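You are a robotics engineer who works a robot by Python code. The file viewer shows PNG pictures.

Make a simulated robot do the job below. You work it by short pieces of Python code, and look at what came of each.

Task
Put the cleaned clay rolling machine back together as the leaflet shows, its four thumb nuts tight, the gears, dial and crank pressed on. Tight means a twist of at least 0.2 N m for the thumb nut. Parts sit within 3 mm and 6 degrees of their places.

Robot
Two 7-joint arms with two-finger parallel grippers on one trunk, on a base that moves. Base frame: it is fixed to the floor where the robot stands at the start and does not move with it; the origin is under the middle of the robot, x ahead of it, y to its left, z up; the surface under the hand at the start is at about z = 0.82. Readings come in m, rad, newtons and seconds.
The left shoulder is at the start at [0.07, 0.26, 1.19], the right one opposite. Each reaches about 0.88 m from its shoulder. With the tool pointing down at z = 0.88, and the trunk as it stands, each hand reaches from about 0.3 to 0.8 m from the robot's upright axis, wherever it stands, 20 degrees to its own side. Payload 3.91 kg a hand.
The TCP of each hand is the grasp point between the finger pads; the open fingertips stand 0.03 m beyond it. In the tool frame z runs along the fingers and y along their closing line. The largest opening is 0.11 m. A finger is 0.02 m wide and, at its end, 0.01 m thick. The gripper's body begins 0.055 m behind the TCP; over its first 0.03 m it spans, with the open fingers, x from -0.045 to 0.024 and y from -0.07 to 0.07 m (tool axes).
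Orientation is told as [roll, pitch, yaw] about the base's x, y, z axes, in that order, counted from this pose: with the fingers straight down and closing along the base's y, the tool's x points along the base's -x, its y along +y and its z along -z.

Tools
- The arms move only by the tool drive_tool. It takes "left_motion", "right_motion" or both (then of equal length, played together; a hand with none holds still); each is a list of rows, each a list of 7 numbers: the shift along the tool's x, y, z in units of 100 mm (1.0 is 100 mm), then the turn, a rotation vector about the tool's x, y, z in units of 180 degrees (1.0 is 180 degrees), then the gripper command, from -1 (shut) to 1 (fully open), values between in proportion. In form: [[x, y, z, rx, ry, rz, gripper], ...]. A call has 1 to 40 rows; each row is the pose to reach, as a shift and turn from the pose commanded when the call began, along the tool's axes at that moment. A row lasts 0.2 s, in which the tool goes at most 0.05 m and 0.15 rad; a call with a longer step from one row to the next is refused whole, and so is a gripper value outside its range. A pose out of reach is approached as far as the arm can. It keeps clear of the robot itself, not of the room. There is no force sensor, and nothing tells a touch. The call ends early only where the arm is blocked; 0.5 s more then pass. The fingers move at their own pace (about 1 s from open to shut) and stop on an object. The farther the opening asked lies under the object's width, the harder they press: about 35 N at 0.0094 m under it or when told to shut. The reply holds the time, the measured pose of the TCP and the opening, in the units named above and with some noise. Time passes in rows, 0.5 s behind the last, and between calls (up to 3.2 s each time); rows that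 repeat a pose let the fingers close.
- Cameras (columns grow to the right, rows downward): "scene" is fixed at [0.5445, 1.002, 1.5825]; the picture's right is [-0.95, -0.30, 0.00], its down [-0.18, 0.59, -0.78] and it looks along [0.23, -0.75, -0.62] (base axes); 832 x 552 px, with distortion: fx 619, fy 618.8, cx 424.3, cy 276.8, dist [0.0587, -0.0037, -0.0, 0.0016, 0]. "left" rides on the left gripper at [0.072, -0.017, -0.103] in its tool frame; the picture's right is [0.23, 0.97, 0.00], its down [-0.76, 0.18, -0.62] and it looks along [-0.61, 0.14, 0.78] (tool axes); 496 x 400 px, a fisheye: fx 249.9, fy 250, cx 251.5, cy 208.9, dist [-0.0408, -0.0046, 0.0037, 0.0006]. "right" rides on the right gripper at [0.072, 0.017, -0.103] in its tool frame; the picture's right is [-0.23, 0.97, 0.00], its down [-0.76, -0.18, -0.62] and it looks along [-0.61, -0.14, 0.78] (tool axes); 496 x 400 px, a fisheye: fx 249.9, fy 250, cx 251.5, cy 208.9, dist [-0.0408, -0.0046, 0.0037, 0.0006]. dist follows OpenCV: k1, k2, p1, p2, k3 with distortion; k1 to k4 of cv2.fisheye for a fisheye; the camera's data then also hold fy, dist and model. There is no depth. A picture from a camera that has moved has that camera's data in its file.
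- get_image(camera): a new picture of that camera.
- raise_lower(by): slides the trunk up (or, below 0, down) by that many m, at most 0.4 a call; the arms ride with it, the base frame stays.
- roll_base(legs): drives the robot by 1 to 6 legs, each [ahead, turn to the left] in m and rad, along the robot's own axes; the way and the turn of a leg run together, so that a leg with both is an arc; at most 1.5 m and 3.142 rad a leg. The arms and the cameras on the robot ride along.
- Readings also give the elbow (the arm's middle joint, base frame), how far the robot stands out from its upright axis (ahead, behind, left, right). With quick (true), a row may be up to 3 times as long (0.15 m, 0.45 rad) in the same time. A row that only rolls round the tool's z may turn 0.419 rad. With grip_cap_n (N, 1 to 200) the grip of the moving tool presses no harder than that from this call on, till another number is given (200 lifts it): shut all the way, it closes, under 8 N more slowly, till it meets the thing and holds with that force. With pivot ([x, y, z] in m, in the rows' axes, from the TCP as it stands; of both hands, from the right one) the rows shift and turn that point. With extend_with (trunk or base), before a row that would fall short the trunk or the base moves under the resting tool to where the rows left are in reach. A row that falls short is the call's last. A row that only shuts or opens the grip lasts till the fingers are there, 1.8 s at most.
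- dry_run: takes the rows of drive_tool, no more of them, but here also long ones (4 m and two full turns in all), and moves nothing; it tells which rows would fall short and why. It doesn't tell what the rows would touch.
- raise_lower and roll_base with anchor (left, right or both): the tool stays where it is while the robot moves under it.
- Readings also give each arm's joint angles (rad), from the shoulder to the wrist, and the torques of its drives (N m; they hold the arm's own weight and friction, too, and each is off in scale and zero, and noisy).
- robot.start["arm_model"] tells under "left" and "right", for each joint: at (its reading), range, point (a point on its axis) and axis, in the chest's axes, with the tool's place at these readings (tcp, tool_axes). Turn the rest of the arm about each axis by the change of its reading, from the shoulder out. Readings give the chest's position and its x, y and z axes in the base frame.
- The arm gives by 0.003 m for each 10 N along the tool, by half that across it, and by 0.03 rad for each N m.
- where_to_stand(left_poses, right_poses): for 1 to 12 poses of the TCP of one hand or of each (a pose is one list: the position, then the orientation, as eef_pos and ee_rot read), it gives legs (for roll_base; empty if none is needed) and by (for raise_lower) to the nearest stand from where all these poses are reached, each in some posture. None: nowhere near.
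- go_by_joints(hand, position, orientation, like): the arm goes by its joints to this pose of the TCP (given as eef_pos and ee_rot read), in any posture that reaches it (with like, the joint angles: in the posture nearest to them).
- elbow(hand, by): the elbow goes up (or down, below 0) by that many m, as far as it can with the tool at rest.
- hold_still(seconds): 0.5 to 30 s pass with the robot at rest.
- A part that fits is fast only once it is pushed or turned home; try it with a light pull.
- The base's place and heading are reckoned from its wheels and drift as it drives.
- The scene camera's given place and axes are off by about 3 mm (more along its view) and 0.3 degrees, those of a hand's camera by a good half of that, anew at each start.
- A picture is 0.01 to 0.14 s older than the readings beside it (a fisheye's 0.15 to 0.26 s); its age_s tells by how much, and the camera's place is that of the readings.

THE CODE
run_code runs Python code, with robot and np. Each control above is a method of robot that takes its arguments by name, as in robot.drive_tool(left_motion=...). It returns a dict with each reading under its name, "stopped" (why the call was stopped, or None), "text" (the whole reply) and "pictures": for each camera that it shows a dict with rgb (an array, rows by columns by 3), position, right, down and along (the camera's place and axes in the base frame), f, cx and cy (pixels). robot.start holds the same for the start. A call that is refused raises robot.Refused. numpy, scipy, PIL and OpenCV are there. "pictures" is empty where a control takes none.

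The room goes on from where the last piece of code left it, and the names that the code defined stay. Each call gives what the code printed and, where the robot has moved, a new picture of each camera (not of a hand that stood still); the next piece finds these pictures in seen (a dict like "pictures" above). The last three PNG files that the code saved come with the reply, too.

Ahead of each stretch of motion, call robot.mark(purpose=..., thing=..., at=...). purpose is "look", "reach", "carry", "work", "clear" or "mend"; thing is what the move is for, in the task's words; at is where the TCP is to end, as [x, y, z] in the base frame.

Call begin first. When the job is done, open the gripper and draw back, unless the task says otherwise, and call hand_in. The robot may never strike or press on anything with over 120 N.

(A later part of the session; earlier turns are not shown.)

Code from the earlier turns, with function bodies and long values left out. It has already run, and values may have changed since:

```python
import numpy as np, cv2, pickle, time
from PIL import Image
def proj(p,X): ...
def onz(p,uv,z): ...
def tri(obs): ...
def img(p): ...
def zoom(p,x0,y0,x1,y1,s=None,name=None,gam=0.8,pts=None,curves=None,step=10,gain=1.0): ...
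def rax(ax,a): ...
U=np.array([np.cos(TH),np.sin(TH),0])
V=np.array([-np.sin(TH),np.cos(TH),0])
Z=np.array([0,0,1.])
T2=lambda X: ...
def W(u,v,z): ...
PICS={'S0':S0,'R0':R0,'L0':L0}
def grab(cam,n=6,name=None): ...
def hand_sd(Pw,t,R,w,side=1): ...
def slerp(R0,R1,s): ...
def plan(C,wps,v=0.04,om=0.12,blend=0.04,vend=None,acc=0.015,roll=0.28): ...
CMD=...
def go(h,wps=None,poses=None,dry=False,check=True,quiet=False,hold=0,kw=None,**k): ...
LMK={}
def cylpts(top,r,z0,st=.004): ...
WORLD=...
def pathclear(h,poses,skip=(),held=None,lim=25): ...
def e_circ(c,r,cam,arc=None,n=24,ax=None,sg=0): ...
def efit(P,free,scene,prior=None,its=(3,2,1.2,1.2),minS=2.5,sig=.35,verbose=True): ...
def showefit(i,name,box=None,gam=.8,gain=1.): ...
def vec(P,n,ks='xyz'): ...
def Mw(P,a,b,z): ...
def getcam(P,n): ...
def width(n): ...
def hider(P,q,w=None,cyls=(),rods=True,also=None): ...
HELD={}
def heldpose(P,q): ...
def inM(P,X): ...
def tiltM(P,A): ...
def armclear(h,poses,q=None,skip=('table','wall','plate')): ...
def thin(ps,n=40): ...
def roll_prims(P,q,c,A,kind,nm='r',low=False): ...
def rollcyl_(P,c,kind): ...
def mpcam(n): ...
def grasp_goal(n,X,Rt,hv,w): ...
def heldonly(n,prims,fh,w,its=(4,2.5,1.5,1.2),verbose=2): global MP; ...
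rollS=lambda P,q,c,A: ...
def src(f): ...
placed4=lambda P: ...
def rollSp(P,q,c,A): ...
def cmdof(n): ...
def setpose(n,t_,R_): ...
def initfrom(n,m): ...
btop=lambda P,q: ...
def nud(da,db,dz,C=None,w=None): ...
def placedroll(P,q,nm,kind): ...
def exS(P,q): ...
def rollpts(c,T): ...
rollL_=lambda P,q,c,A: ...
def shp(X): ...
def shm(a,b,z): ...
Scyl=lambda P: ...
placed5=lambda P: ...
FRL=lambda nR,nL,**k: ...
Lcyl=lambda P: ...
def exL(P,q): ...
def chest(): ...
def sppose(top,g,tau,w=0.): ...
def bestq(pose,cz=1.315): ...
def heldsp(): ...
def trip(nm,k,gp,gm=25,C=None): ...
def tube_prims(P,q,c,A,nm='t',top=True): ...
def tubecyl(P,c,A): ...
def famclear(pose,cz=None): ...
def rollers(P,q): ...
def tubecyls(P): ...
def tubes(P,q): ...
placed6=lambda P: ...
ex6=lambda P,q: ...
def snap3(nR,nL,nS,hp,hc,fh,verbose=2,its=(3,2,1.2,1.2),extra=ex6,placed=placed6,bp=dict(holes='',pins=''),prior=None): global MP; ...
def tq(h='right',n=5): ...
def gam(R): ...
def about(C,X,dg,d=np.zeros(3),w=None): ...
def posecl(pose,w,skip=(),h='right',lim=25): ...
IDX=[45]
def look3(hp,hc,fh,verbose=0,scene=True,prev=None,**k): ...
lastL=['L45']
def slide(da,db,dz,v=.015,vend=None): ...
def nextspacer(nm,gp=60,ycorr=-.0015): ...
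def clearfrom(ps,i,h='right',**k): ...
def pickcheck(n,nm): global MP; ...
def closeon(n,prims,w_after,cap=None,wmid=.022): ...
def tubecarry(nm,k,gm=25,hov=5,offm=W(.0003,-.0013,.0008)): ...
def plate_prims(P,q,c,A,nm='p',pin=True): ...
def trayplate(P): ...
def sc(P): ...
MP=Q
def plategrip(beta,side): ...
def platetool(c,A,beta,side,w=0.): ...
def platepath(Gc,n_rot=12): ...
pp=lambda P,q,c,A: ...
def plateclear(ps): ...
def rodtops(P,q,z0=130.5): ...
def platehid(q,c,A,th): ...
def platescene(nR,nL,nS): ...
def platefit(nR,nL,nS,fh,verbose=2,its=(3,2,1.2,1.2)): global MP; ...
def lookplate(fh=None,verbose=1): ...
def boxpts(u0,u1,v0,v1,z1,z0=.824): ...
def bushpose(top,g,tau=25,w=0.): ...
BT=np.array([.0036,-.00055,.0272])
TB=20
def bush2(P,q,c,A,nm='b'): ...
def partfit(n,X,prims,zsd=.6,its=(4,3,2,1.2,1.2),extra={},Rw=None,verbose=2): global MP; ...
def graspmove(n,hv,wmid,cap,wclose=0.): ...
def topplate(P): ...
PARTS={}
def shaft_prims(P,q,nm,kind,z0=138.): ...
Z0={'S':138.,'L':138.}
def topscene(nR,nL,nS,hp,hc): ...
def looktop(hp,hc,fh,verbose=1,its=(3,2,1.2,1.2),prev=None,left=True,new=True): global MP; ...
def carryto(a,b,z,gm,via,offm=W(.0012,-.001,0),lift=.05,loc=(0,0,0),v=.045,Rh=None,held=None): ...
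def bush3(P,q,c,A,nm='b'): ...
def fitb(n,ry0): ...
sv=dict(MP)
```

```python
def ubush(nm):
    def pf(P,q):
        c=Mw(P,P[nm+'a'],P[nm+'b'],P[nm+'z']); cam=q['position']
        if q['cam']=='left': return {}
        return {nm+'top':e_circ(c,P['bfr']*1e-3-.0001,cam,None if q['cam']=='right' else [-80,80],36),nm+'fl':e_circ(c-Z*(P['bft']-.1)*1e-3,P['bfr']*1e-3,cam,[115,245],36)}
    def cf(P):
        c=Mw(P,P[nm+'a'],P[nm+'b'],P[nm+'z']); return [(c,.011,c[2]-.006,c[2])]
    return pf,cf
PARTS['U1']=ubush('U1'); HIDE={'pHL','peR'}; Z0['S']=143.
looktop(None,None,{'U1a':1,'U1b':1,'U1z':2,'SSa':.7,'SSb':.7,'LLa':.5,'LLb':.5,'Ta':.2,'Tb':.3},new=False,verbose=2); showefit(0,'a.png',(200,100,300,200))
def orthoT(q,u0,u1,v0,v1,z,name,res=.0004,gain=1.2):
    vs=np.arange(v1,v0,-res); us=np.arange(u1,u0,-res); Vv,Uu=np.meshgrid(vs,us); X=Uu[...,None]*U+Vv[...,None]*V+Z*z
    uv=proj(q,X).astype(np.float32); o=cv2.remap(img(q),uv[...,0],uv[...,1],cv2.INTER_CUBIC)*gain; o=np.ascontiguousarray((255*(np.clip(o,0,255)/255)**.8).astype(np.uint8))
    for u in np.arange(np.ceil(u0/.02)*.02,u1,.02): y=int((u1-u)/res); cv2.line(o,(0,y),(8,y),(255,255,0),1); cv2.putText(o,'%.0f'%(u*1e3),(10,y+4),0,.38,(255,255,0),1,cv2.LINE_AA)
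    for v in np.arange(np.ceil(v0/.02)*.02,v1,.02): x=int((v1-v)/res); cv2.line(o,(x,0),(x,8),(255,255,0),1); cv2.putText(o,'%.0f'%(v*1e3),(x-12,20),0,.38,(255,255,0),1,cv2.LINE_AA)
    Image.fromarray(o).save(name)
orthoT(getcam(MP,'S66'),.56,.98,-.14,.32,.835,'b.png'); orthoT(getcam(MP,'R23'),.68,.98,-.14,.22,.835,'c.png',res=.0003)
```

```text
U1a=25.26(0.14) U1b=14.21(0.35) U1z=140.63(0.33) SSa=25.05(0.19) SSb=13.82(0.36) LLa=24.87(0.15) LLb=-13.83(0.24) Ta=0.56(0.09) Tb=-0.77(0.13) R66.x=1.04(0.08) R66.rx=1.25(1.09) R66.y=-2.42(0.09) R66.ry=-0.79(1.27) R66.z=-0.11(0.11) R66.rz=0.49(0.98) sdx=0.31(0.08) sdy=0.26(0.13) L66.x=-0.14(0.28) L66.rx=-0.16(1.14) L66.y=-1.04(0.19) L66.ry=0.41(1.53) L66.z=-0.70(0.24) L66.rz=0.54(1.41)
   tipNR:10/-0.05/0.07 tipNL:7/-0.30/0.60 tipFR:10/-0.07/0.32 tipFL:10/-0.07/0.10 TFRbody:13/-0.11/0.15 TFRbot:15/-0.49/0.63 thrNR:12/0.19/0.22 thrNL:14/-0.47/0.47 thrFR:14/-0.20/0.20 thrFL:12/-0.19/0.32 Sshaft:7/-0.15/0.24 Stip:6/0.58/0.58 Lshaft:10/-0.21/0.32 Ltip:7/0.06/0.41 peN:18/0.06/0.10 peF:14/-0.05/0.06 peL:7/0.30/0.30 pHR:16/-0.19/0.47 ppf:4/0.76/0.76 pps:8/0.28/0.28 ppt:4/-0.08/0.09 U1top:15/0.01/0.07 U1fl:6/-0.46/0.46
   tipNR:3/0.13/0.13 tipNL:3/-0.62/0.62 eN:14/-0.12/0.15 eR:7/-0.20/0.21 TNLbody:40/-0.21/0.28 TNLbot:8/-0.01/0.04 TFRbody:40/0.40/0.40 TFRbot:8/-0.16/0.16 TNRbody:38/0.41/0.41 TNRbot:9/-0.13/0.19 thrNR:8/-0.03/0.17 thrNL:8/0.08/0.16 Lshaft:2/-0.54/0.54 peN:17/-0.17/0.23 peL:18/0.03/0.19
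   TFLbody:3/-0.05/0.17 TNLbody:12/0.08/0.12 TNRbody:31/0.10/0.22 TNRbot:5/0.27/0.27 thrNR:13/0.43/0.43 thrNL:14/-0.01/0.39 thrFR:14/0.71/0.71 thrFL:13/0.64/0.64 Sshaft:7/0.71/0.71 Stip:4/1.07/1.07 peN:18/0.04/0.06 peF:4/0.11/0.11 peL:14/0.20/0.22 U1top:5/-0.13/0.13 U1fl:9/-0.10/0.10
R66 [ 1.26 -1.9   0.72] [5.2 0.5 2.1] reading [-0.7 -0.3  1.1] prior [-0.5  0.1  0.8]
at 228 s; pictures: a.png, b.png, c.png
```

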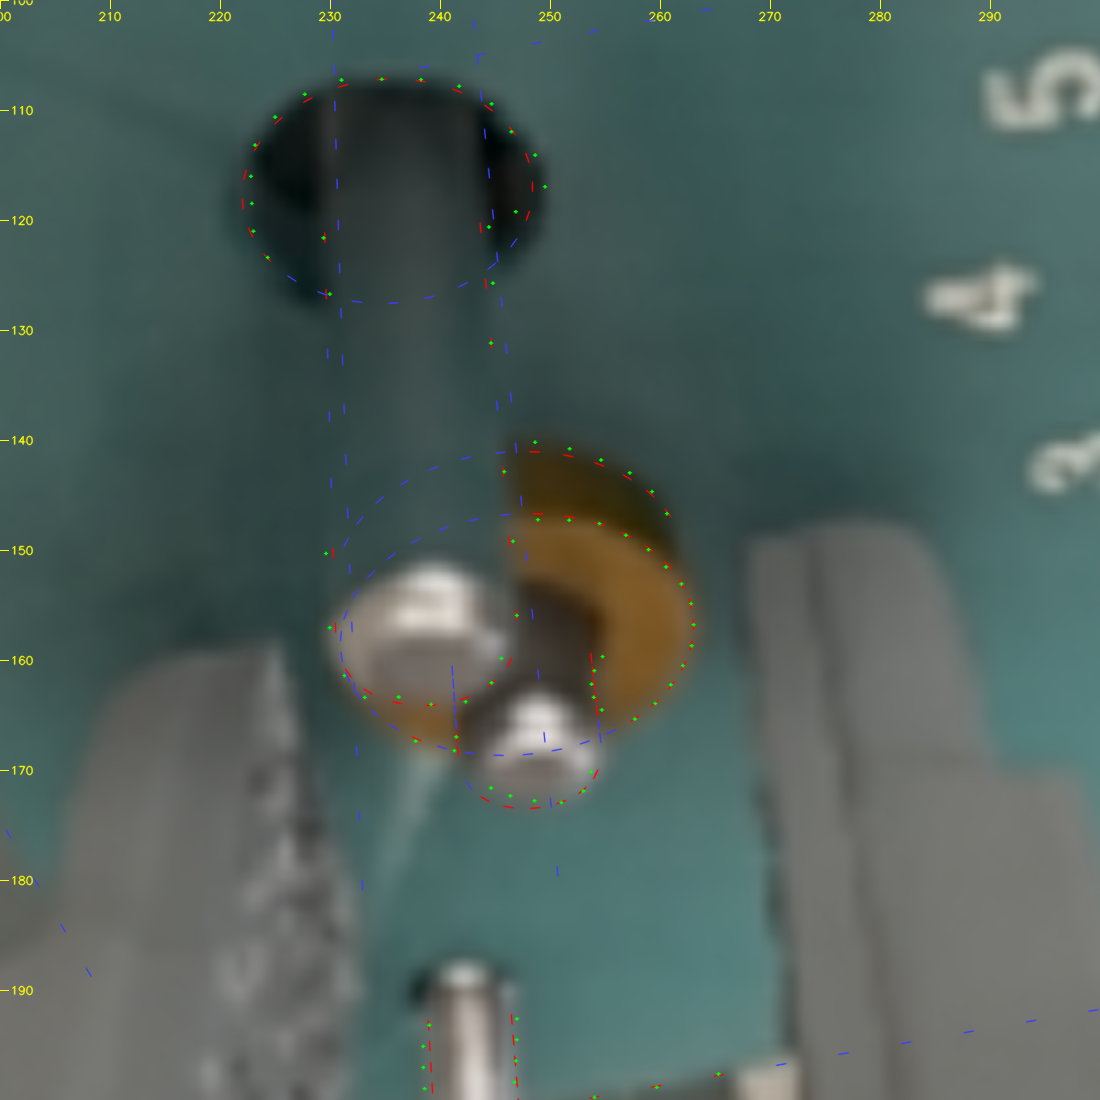

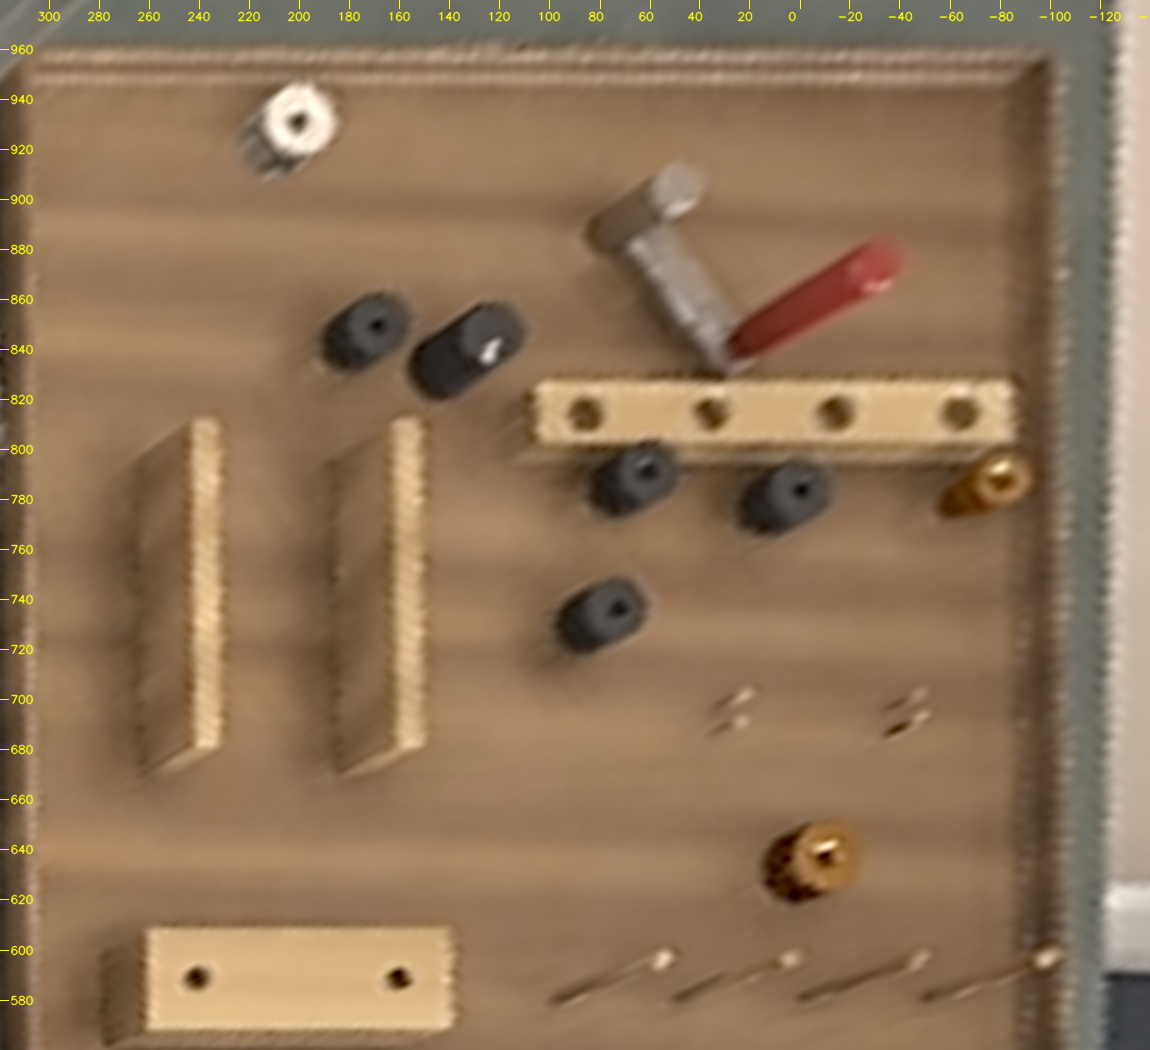

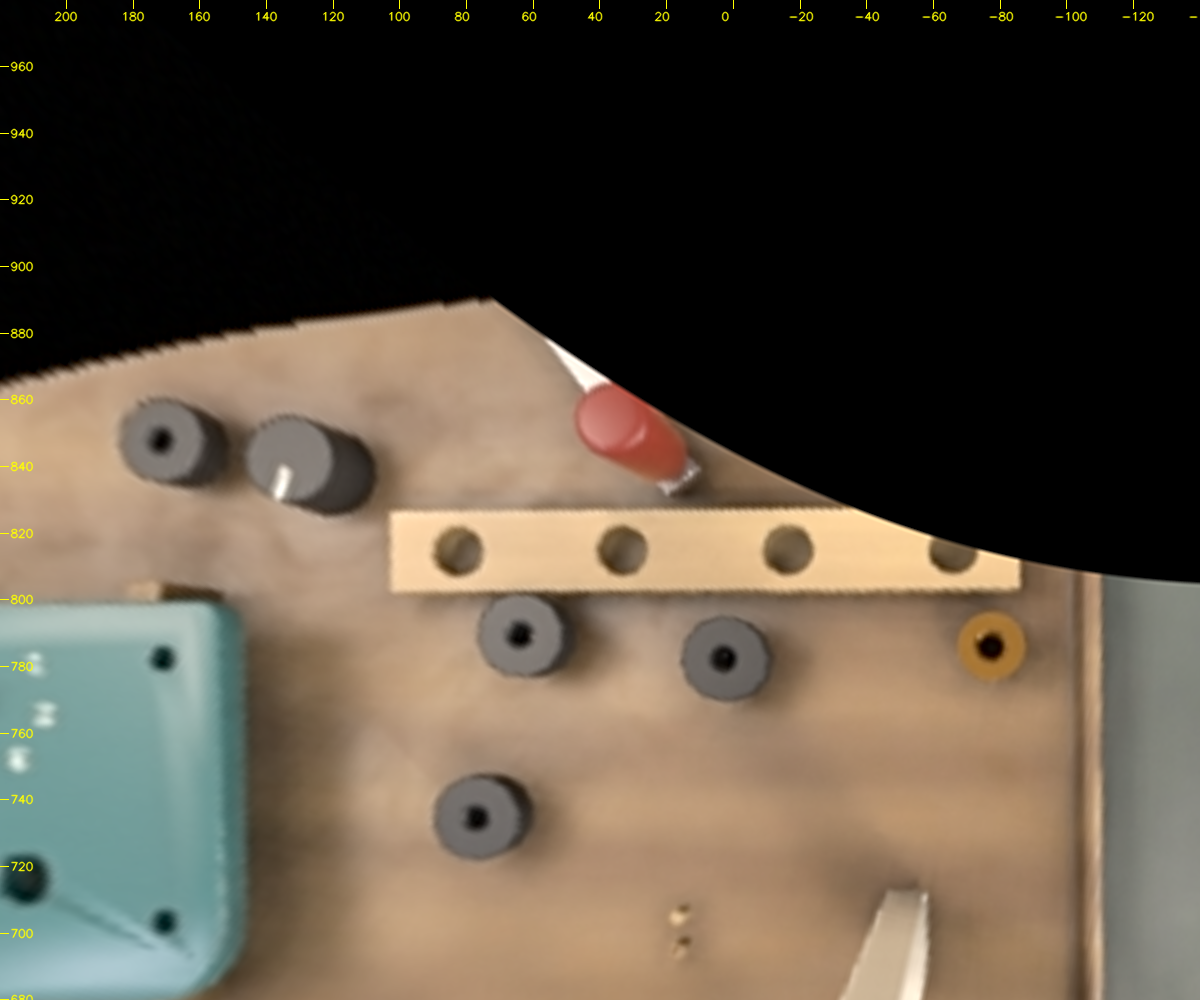

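```python
print('bar corner',T2(tri([getcam(MP,'S66'),getcam(MP,'R23')],[proj(getcam(MP,'S66'),W(.8025,.1055,.835)),proj(getcam(MP,'R23'),W(.8025,.1025,.835))])[0]) if False else '')
WORLD['bar4']=boxpts(.801,.827,-.087,.104,.8335); WORLD['rimR']=boxpts(.56,.96,-.110,-.102,.8315); WORLD['rimF']=boxpts(.957,.966,-.11,.308,.8315)
for k in ('nut1','nut2','nut3','nut4'): WORLD[k]=cylpts(LMK[k],.0122,.825)
WORLD['dial']=cylpts(W(.843,.131,.842),.0125,.825)
WORLD['U1']=cylpts(Mw(MP,25.2,14,140.6),.01,.973)
C=CMD['right']; G=bushpose(LMK['bushB']+Z*.0006,45,TB,.029); print(posecl(G,.028))
wps=[(C[0]+Z*.036,C[1],.026),(W(.84,.30,1.035),slerp(C[1],G[1],.3),.029),(G[0]+Z*.06+V*.02,G[1],.029),(G[0]+Z*.009,G[1],.029)]
ps=plan(C,wps,v=.045,om=.14,blend=[.012,.08,.03],slow=(.012,.008))
print(len(ps),pathclear('right',ps),armclear('right',ps))
robot.mark(purpose='reach',thing='bush',at=[float(x) for x in G[0]])
go('right',poses=ps,hold=2)
grab('right',5,'P8'); X=LMK['bushB'].copy(); X[2]=.8368
c=partfit('P8',X,bush2,zsd=.1); showefit(0,'a.png',(190,90,310,210));
```

```text
bar corner 
{'table': (12.0, 'finger'), 'bar4': (1.9, 'finger'), 'rimR': (3.7, 'finger')}
19 {'FL': (23.0, 'finger', 0), 'scrL': (17.0, 'finger', 0), 'scrR': (24.4, 'finger', 0), 'rS': (7.1, 'finger', 0), 'rL': (7.1, 'finger', 2), 'top': (7.9, 'finger', 0), 'pin': (24.7, 'finger', 0), 'U1': (3.7, 'finger', 0), 'NR': (23.2, 'finger', 3), 'bar4': (10.3, 'finger', 18), 'rimR': (10.1, 'finger', 18), 'table': (20.8, 'finger', 18)} {'shelf': (32.3, 1, 1), 'qend': [1.11, 1.44, -2.22, 0.84, -0.17, 0.75, 1.22], 'ikerr': np.float64(0.0)}
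t 233.1 rows 21 stopped None TCP uvz [ 0.7813 -0.0812  0.8743] err mm uvz [0.3 0.4 1.7] rot mrad [ 5.4 -0.1  1.4] w 0.0287 q [1.033, 1.443, -2.094, 0.833, -0.234, 0.747, 1.169] tq [7.49, 11.11, 3.03, -4.3, 0.24, 0.25, -0.1] chest 1.3069
Xx=-2.17(0.25) Xy=-1.06(0.26) Xz=-0.00(0.10)
   btop:16/0.03/0.13 bbot:3/0.52/0.52
[ 0.7838 -0.0795  0.8368] [ 9.6105 -1.65   35.832 ]
at 233 s; pictures: scene, right, a.png
```

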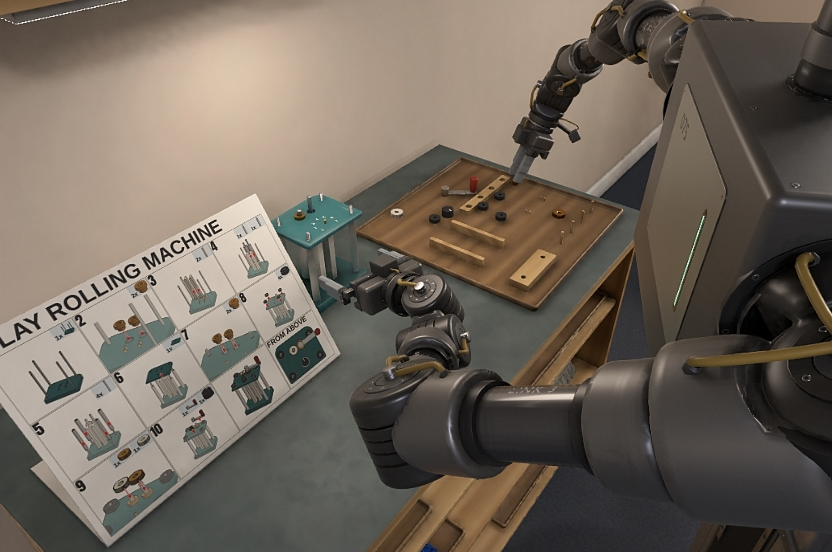

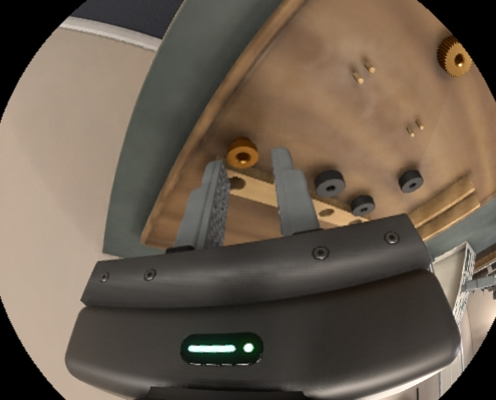

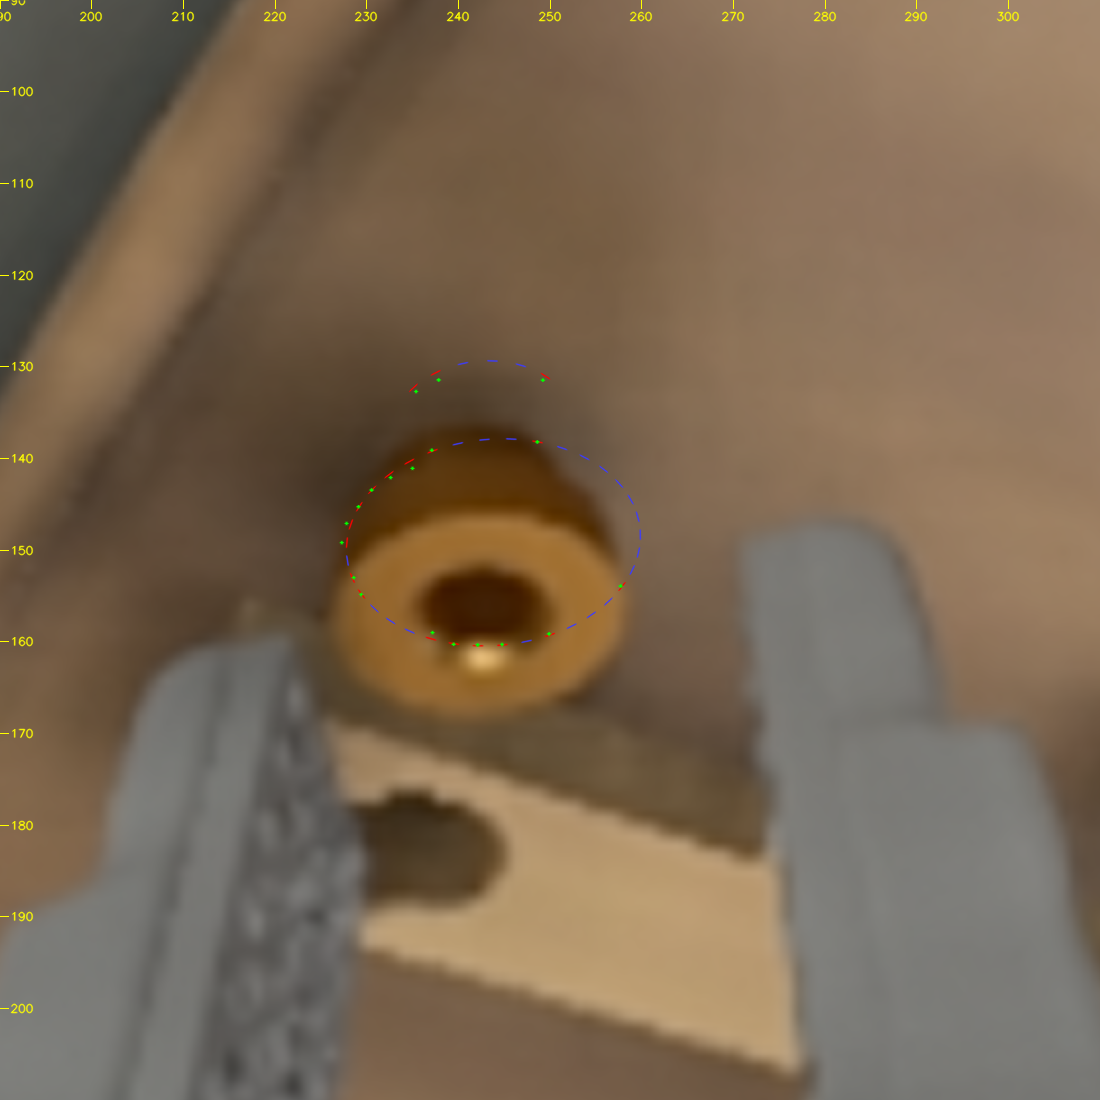

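```python
q=mpcam('P8'); X=onz(q,np.array([242.5,157.]),.8368); print(T2(X))
c=partfit('P8',X,bush2,zsd=2); c=partfit('P8',X,bush2,zsd=.5); showefit(0,'a.png',(210,120,280,190))
for nm,px in (('nut1',(330,185.5)),('nut2',(363,206.5)),('nut3',(411,181.5))): print(nm,T2(onz(q,np.array(px,float),.836)),T2(LMK[nm]))
print('bar edge',[np.round(T2(onz(q,np.array(p,float),.8335)),4) for p in ((235,171.5),(265,181.5))],'foot',[np.round(T2(onz(q,np.array(p,float),.8245)),4) for p in ((265,170.5),)])
```

```text
[ 0.79   -0.0768  0.8368]
Xx=-1.39(0.82) Xy=-0.61(0.25) Xz=1.73(0.81)
   btop:36/0.00/0.12 bbot:4/-0.95/0.95
[ 0.7889 -0.0778  0.8385] [ 4.5188 -3.9523 35.8554]
Xx=-0.02(0.47) Xy=-0.23(0.17) Xz=0.38(0.45)
   btop:36/-0.18/0.18 bbot:3/-1.05/1.12
[ 0.79   -0.077   0.8372] [ 3.683  -4.2258 37.6004]
nut1 [0.7843 0.0019 0.836 ] [0.7821 0.002  0.836 ]
nut2 [0.7906 0.0615 0.836 ] [0.7895 0.063  0.8364]
nut3 [0.7361 0.0735 0.836 ] [0.7349 0.0765 0.8362]
bar edge [array([ 0.808 , -0.0718,  0.8335]), array([ 0.8078, -0.046 ,  0.8335])] foot [array([ 0.8054, -0.0464,  0.8245])]
at 233 s; pictures: a.png
```

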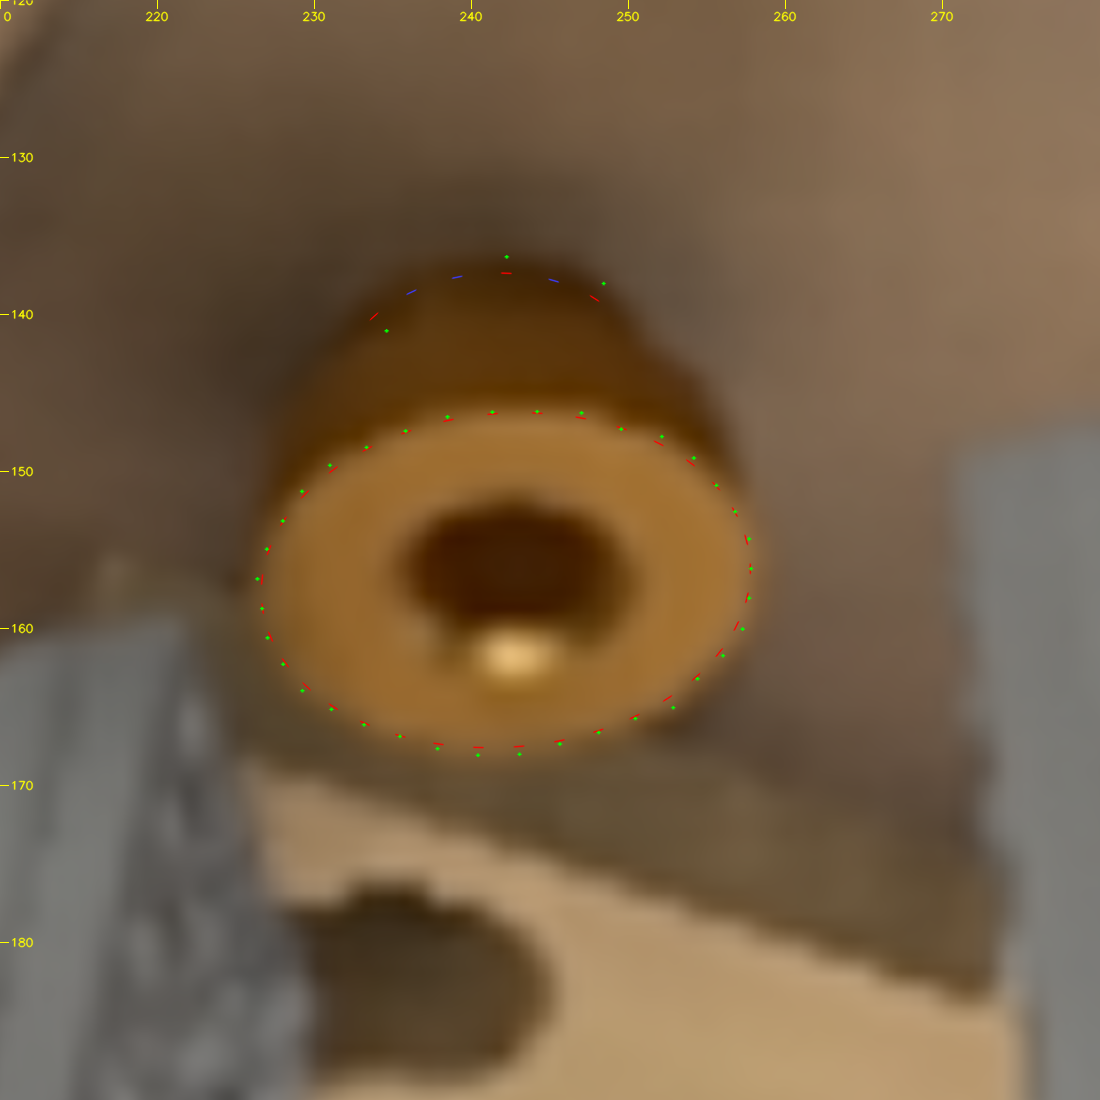

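```python
X=onz(q,np.array([242.5,157.]),.8377); c=partfit('P8',X,bush2,zsd=.1,verbose=0)
cu=[proj(q,np.array([W(u,v,z) for u in np.linspace(.74,.86,20)])) for v,z in ((-.101,.8255),(-.101,.8325),(-.108,.8325))]+[proj(q,np.array([W(u,v,z) for v in np.linspace(-.085,0,20)])) for u,z in ((.8048,.8255),(.8048,.8372))]
zoom(PICS['P8'],150,60,320,230,name='a.png',curves=cu,gain=1.2)
B4=boxpts(.8048,.829,-.0865,0,.8372); RM=boxpts(.74,.86,-.108,-.101,.8325)
for g in (15,25,35,45):
    p=bushpose(c,g,TB); print(g,[round(min(v.min() for v in hand_sd(P_,p[0],p[1],w).values())*1e3,1) for P_ in (B4,RM) for w in (.0255,.02)])
```

```text
[ 0.7896 -0.0773  0.8377] [ 4.0199 -4.1211 36.9053]
15 [np.float64(1.9), np.float64(1.9), np.float64(1.3), np.float64(3.2)]
25 [np.float64(1.1), np.float64(1.1), np.float64(1.3), np.float64(3.6)]
35 [np.float64(0.2), np.float64(0.2), np.float64(2.2), np.float64(4.6)]
45 [np.float64(-0.9), np.float64(-0.9), np.float64(4.0), np.float64(6.1)]
at 233 s; pictures: a.png
```

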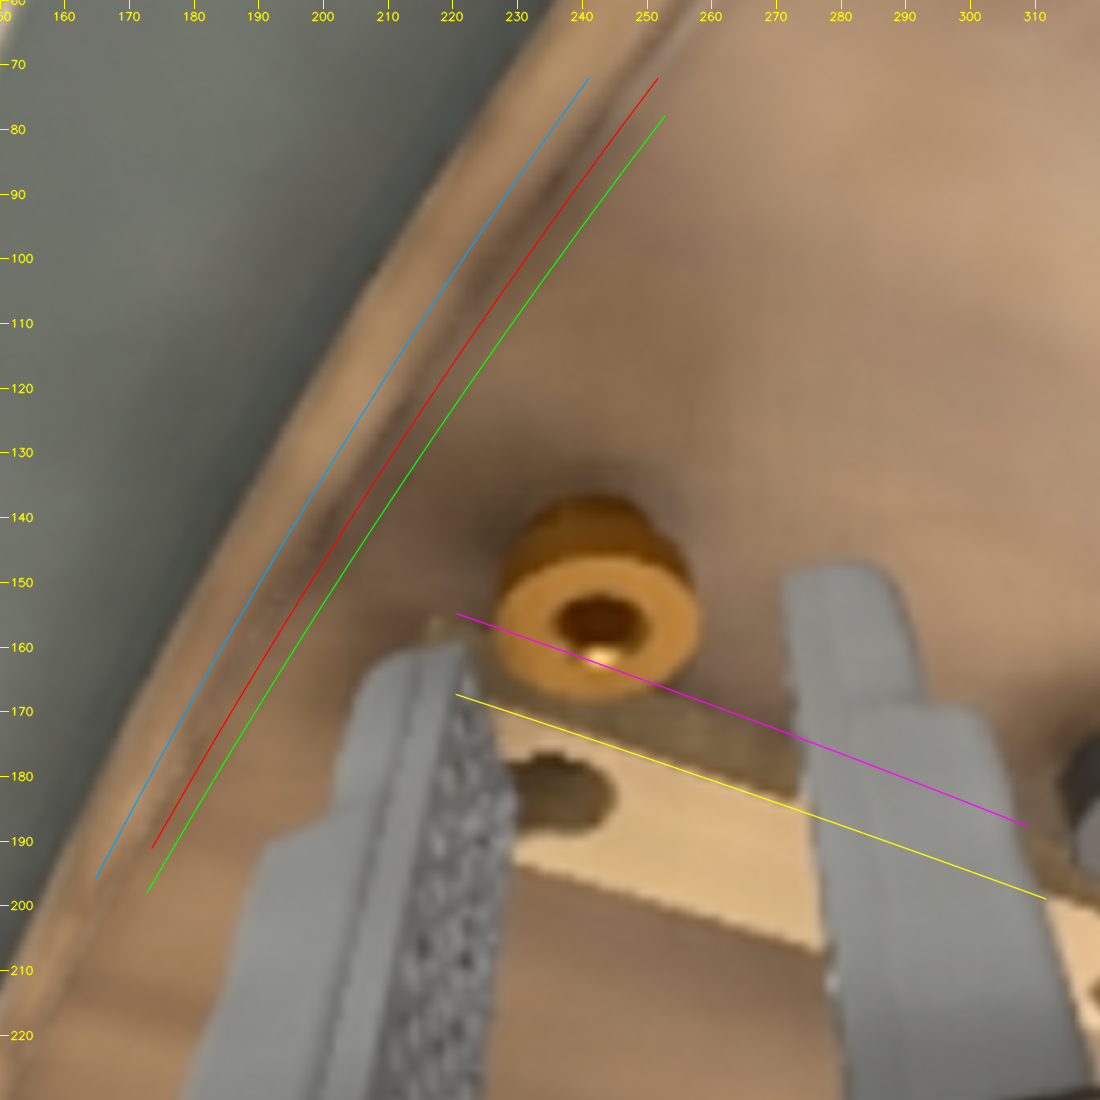

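```python
import inspect
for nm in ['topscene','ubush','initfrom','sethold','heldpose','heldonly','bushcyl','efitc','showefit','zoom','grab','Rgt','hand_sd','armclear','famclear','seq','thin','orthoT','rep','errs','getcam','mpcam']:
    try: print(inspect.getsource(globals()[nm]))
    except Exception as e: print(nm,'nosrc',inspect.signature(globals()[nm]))
print(T2(CMD['right'][0]),gam(CMD['right'][1]),CMD['right'][2],BT,T2(c))
print({k:round(v,2) for k,v in MP.items() if not k[0] in 'RLSP' or not k[1].isdigit()})
print(list(WORLD.keys()),list(PARTS.keys()))
from PIL import Image
Image.fromarray(PICS['P8']['rgb'].astype(np.uint8)).resize((992,800),Image.LANCZOS).save('p8.png')
```

```text
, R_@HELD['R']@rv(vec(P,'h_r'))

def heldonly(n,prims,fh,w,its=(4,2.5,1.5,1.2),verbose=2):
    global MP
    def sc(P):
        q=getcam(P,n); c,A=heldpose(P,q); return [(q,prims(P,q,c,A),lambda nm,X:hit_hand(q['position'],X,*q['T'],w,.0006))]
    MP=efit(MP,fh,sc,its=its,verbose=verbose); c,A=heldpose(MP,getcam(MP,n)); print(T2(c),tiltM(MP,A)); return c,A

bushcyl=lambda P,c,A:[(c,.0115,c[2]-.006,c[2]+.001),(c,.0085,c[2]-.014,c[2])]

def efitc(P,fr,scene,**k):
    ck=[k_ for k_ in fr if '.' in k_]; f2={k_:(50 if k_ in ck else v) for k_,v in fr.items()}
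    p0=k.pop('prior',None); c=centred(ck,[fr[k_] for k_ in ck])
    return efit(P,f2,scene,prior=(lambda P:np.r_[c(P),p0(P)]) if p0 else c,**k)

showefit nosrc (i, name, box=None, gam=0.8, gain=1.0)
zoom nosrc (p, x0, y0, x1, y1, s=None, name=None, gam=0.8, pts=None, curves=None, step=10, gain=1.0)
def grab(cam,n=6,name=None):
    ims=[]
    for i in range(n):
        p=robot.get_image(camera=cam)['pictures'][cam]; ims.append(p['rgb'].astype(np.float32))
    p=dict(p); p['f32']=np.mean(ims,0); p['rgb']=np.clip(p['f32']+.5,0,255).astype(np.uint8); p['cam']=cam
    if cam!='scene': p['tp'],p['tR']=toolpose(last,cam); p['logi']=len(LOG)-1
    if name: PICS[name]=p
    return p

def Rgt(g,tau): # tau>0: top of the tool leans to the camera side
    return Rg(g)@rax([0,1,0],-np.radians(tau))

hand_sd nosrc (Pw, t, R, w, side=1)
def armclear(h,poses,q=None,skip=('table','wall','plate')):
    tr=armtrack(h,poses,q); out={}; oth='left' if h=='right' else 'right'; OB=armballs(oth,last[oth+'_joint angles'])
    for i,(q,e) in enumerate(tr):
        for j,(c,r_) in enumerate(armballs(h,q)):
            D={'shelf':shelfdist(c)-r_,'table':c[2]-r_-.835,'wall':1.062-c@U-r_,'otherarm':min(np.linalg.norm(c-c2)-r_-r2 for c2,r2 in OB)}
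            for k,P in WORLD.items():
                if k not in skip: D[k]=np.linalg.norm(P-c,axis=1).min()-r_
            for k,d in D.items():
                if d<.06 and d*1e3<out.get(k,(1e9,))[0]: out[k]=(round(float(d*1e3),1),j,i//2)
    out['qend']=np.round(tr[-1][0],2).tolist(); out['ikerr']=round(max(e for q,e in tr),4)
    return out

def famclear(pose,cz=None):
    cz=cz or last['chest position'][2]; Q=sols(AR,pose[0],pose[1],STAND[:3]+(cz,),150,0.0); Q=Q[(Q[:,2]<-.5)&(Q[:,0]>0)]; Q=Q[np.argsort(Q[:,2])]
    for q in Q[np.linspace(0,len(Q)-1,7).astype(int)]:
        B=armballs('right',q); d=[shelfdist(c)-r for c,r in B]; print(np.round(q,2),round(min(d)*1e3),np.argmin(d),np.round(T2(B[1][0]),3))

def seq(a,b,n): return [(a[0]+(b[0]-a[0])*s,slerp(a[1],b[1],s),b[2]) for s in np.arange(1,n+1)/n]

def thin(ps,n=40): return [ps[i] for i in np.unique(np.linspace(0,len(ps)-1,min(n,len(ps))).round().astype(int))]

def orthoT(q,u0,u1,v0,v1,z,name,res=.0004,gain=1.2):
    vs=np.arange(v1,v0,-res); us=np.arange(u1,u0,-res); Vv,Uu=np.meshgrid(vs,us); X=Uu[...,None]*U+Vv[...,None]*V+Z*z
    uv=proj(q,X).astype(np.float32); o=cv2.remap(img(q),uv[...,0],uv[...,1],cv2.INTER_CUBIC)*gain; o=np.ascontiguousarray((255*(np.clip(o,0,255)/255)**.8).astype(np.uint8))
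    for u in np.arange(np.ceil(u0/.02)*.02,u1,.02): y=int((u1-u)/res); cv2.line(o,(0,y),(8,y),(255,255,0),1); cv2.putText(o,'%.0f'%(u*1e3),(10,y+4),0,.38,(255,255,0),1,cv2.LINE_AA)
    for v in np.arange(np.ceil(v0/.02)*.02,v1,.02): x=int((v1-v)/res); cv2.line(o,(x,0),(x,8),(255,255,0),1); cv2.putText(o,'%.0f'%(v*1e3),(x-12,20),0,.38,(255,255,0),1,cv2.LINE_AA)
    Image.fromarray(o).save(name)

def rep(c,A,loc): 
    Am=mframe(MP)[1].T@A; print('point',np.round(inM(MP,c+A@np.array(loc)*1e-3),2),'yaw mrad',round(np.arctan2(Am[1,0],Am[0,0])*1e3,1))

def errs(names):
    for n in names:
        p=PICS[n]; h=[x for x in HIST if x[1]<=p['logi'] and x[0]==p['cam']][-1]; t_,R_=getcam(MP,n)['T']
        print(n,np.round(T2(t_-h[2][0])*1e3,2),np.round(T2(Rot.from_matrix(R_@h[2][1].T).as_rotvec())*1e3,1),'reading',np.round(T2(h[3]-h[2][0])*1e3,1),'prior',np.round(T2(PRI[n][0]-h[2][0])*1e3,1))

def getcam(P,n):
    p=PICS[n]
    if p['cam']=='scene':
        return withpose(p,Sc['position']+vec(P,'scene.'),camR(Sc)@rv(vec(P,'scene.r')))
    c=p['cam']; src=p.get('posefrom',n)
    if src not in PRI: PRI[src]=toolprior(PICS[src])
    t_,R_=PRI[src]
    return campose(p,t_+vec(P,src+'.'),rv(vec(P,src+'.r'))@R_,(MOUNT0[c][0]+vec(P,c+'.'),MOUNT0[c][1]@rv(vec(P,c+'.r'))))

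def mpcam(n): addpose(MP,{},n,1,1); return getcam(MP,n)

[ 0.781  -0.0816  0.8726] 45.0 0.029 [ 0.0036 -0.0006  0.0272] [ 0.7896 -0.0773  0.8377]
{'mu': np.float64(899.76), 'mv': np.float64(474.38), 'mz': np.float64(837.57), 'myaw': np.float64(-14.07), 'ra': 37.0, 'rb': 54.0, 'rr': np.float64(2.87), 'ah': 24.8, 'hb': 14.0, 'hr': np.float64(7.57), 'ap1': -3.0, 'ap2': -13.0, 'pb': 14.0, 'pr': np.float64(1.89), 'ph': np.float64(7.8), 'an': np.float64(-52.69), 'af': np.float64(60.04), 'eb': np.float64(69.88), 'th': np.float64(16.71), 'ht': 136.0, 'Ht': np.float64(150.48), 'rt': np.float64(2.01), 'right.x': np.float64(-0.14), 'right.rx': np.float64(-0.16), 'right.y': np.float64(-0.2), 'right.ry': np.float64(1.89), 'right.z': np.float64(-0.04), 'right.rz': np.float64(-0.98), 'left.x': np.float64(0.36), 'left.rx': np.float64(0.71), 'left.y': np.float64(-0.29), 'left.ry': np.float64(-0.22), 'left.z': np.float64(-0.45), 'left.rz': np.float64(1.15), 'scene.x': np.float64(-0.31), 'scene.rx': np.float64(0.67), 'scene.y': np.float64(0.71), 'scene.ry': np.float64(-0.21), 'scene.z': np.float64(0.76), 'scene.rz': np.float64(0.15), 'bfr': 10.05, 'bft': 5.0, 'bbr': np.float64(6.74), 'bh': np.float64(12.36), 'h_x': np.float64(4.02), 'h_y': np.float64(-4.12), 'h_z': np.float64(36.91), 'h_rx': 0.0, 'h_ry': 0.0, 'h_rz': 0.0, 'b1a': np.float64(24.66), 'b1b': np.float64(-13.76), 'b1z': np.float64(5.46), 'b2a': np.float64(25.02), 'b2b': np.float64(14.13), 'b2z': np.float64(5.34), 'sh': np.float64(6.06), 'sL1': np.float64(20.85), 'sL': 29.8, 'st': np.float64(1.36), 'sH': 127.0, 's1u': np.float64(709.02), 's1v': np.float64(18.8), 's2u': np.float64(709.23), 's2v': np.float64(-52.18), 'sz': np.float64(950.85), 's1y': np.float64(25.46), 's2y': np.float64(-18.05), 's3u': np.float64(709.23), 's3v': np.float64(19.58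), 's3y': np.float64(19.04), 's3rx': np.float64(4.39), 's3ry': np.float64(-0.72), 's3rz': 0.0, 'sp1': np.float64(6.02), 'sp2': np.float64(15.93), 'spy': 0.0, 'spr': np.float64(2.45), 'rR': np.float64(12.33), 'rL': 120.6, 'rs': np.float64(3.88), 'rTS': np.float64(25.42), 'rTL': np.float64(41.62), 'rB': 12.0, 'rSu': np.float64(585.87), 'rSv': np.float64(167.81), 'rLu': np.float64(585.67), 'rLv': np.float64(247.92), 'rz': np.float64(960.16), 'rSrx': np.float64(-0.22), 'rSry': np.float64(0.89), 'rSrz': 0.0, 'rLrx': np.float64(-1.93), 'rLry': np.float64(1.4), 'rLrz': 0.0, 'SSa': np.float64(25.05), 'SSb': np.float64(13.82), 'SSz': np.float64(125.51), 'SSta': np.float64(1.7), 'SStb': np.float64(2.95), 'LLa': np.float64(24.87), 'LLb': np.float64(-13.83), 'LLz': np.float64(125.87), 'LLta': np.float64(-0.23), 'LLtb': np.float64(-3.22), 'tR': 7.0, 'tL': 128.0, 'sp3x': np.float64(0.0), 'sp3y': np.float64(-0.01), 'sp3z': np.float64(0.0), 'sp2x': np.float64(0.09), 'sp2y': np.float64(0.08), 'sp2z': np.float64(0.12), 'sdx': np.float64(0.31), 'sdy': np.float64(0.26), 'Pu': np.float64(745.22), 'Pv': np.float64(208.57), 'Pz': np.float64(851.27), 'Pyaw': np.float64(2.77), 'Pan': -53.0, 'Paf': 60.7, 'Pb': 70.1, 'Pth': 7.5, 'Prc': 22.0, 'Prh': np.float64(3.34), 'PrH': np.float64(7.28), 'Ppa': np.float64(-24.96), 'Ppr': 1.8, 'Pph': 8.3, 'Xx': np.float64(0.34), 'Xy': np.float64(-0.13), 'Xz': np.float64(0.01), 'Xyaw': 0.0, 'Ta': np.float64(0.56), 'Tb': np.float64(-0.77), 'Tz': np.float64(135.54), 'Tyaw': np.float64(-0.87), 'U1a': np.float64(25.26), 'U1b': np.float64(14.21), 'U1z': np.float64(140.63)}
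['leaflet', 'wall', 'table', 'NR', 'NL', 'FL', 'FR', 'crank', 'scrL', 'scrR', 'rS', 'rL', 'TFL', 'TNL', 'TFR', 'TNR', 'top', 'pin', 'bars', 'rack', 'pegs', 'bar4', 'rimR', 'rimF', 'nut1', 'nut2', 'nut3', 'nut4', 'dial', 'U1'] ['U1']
at 233 s; pictures: p8.png
```

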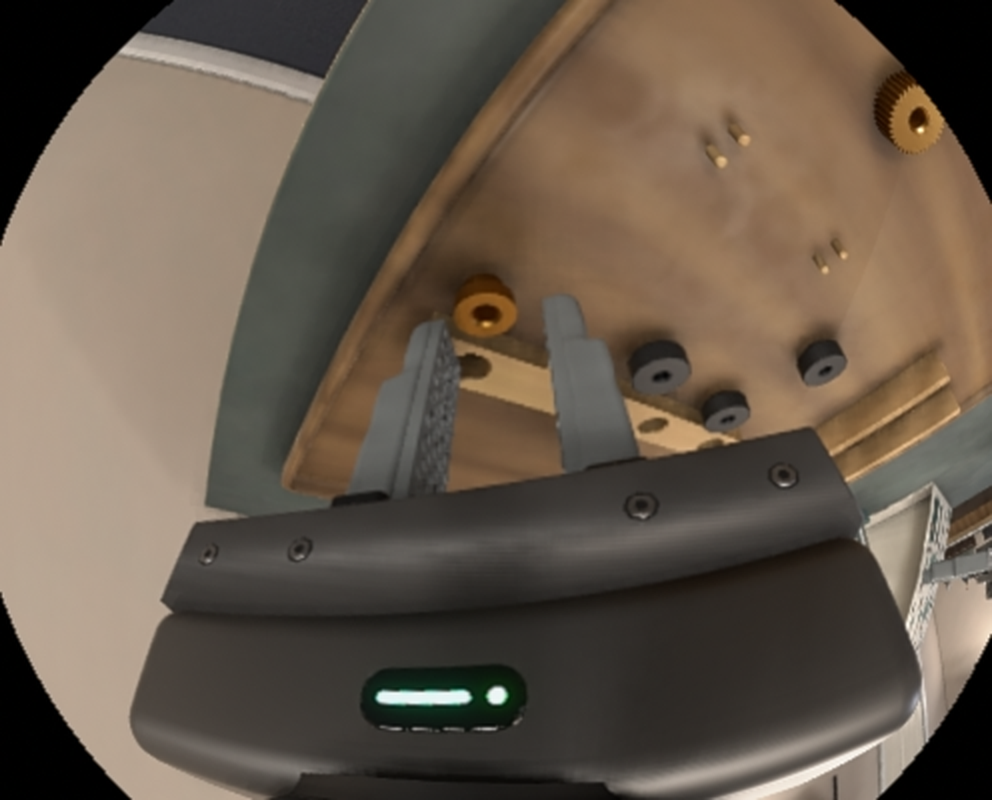

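```python
q=getcam(MP,'P8'); off=q['T'][0]-CMD['right'][0]; print('off',T2(off)*1e3)
G=bushpose(c,17,20,.0258); Hv=(G[0]-off+Z*.0065,G[1],G[2])
ps=plan(CMD['right'],[Hv],v=.03,om=.12); print(len(ps),T2(Hv[0]),pathclear('right',ps),armclear('right',ps))
print(posecl(G,.0258))
robot.mark(purpose='reach',thing='upper bush',at=G[0].round(4).tolist())
go('right',poses=ps,hold=2)
grab('right',5,'P9'); initfrom('P9','P8'); c=partfit('P9',c,bush3); showefit(0,'f.png',(190,110,330,230))
```

```text
off [-0.586   0.775   1.1038]
6 [ 0.7843 -0.0793  0.8699] {'table': (17.8, 'finger', 5), 'bar4': (8.9, 'finger', 5), 'rimR': (6.9, 'finger', 5)} {'qend': [1.03, 1.52, -2.0, 1.04, -0.28, 0.42, 1.6], 'ikerr': np.float64(0.0001)}
{'table': (12.4, 'finger'), 'bar4': (3.9, 'finger'), 'rimR': (2.2, 'finger')}
t 234.8 rows 8 stopped None TCP uvz [ 0.7819 -0.0802  0.8696] err mm uvz [-2.4 -0.9 -0.3] rot mrad [1.2 2.5 0.4] w 0.0277 q [1.005, 1.52, -1.972, 1.042, -0.284, 0.422, 1.593] tq [6.05, 11.27, 4.01, -3.53, 0.49, 0.24, -0.06] chest 1.3069
Xx=-0.71(0.46) Xy=-0.28(0.13) Xz=0.62(0.46)
   btop:48/-0.10/0.11 bbot:8/-0.11/0.11
[ 0.789  -0.0778  0.8383] [ 6.3979 -0.9853 32.4572]
at 235 s; pictures: scene, right, f.png
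```

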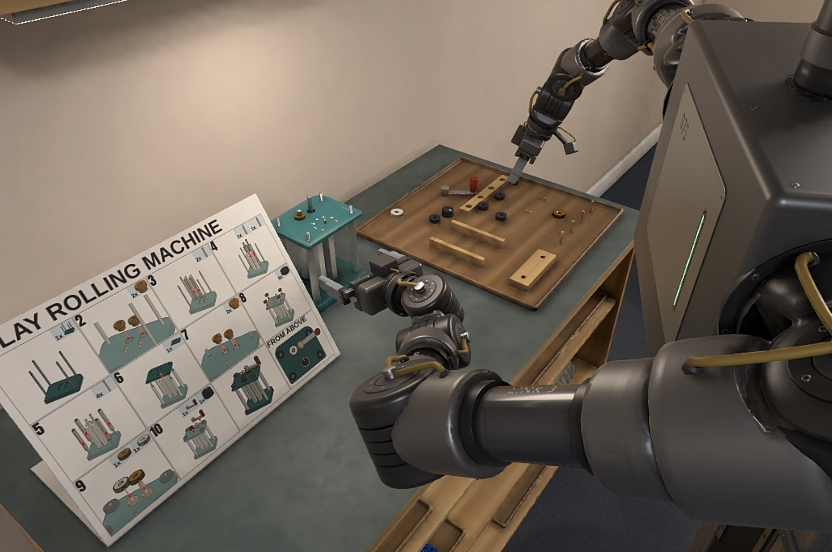

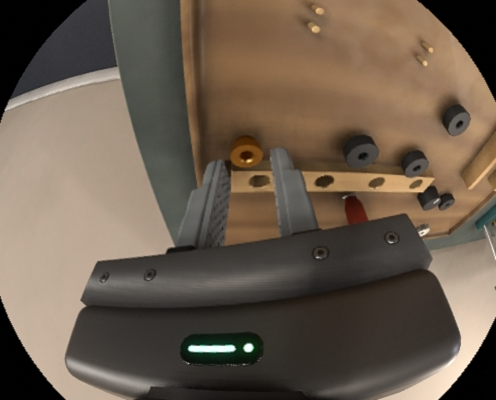

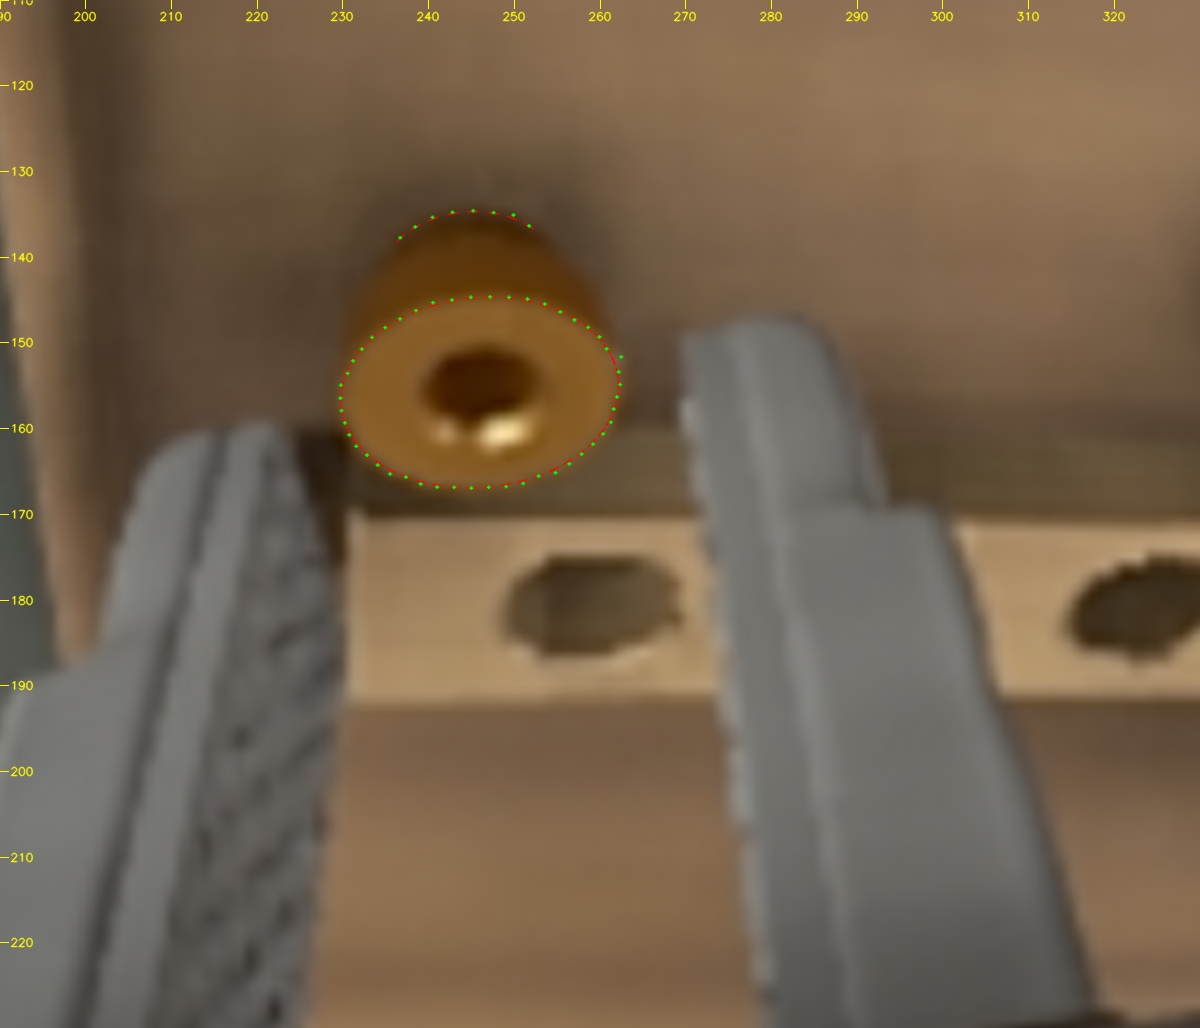

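```python
graspmove('P9',BT,.0245,14)
c,A=heldonly('P9c',bush3,{'h_x':1.5,'h_y':1,'h_z':.6},width('P9c')); print(vec(MP,'h_')*1e3); showefit(0,'f.png',(190,110,330,230))
```

```text
move [-0.7 -0.6 -5.9]
t 236.5 rows 4 stopped None TCP uvz [ 0.783  -0.0798  0.8634] err mm uvz [-0.7  0.2 -0.6] rot mrad [3.9 0.2 1. ] w 0.0186 q [0.979, 1.508, -1.979, 1.03, -0.25, 0.431, 1.614] tq [6.14, 12.11, 3.79, -3.31, 0.43, 0.14, -0.03] chest 1.3069
h_x=2.81(0.28) h_y=-0.64(0.20) h_z=26.79(0.54)
   btop:30/-0.16/0.17 bbot:8/-0.16/0.23
[ 0.7896 -0.0777  0.839 ] [-0. -0.]
[ 2.8081 -0.638  26.7877]
at 237 s; pictures: scene, right, f.png
```

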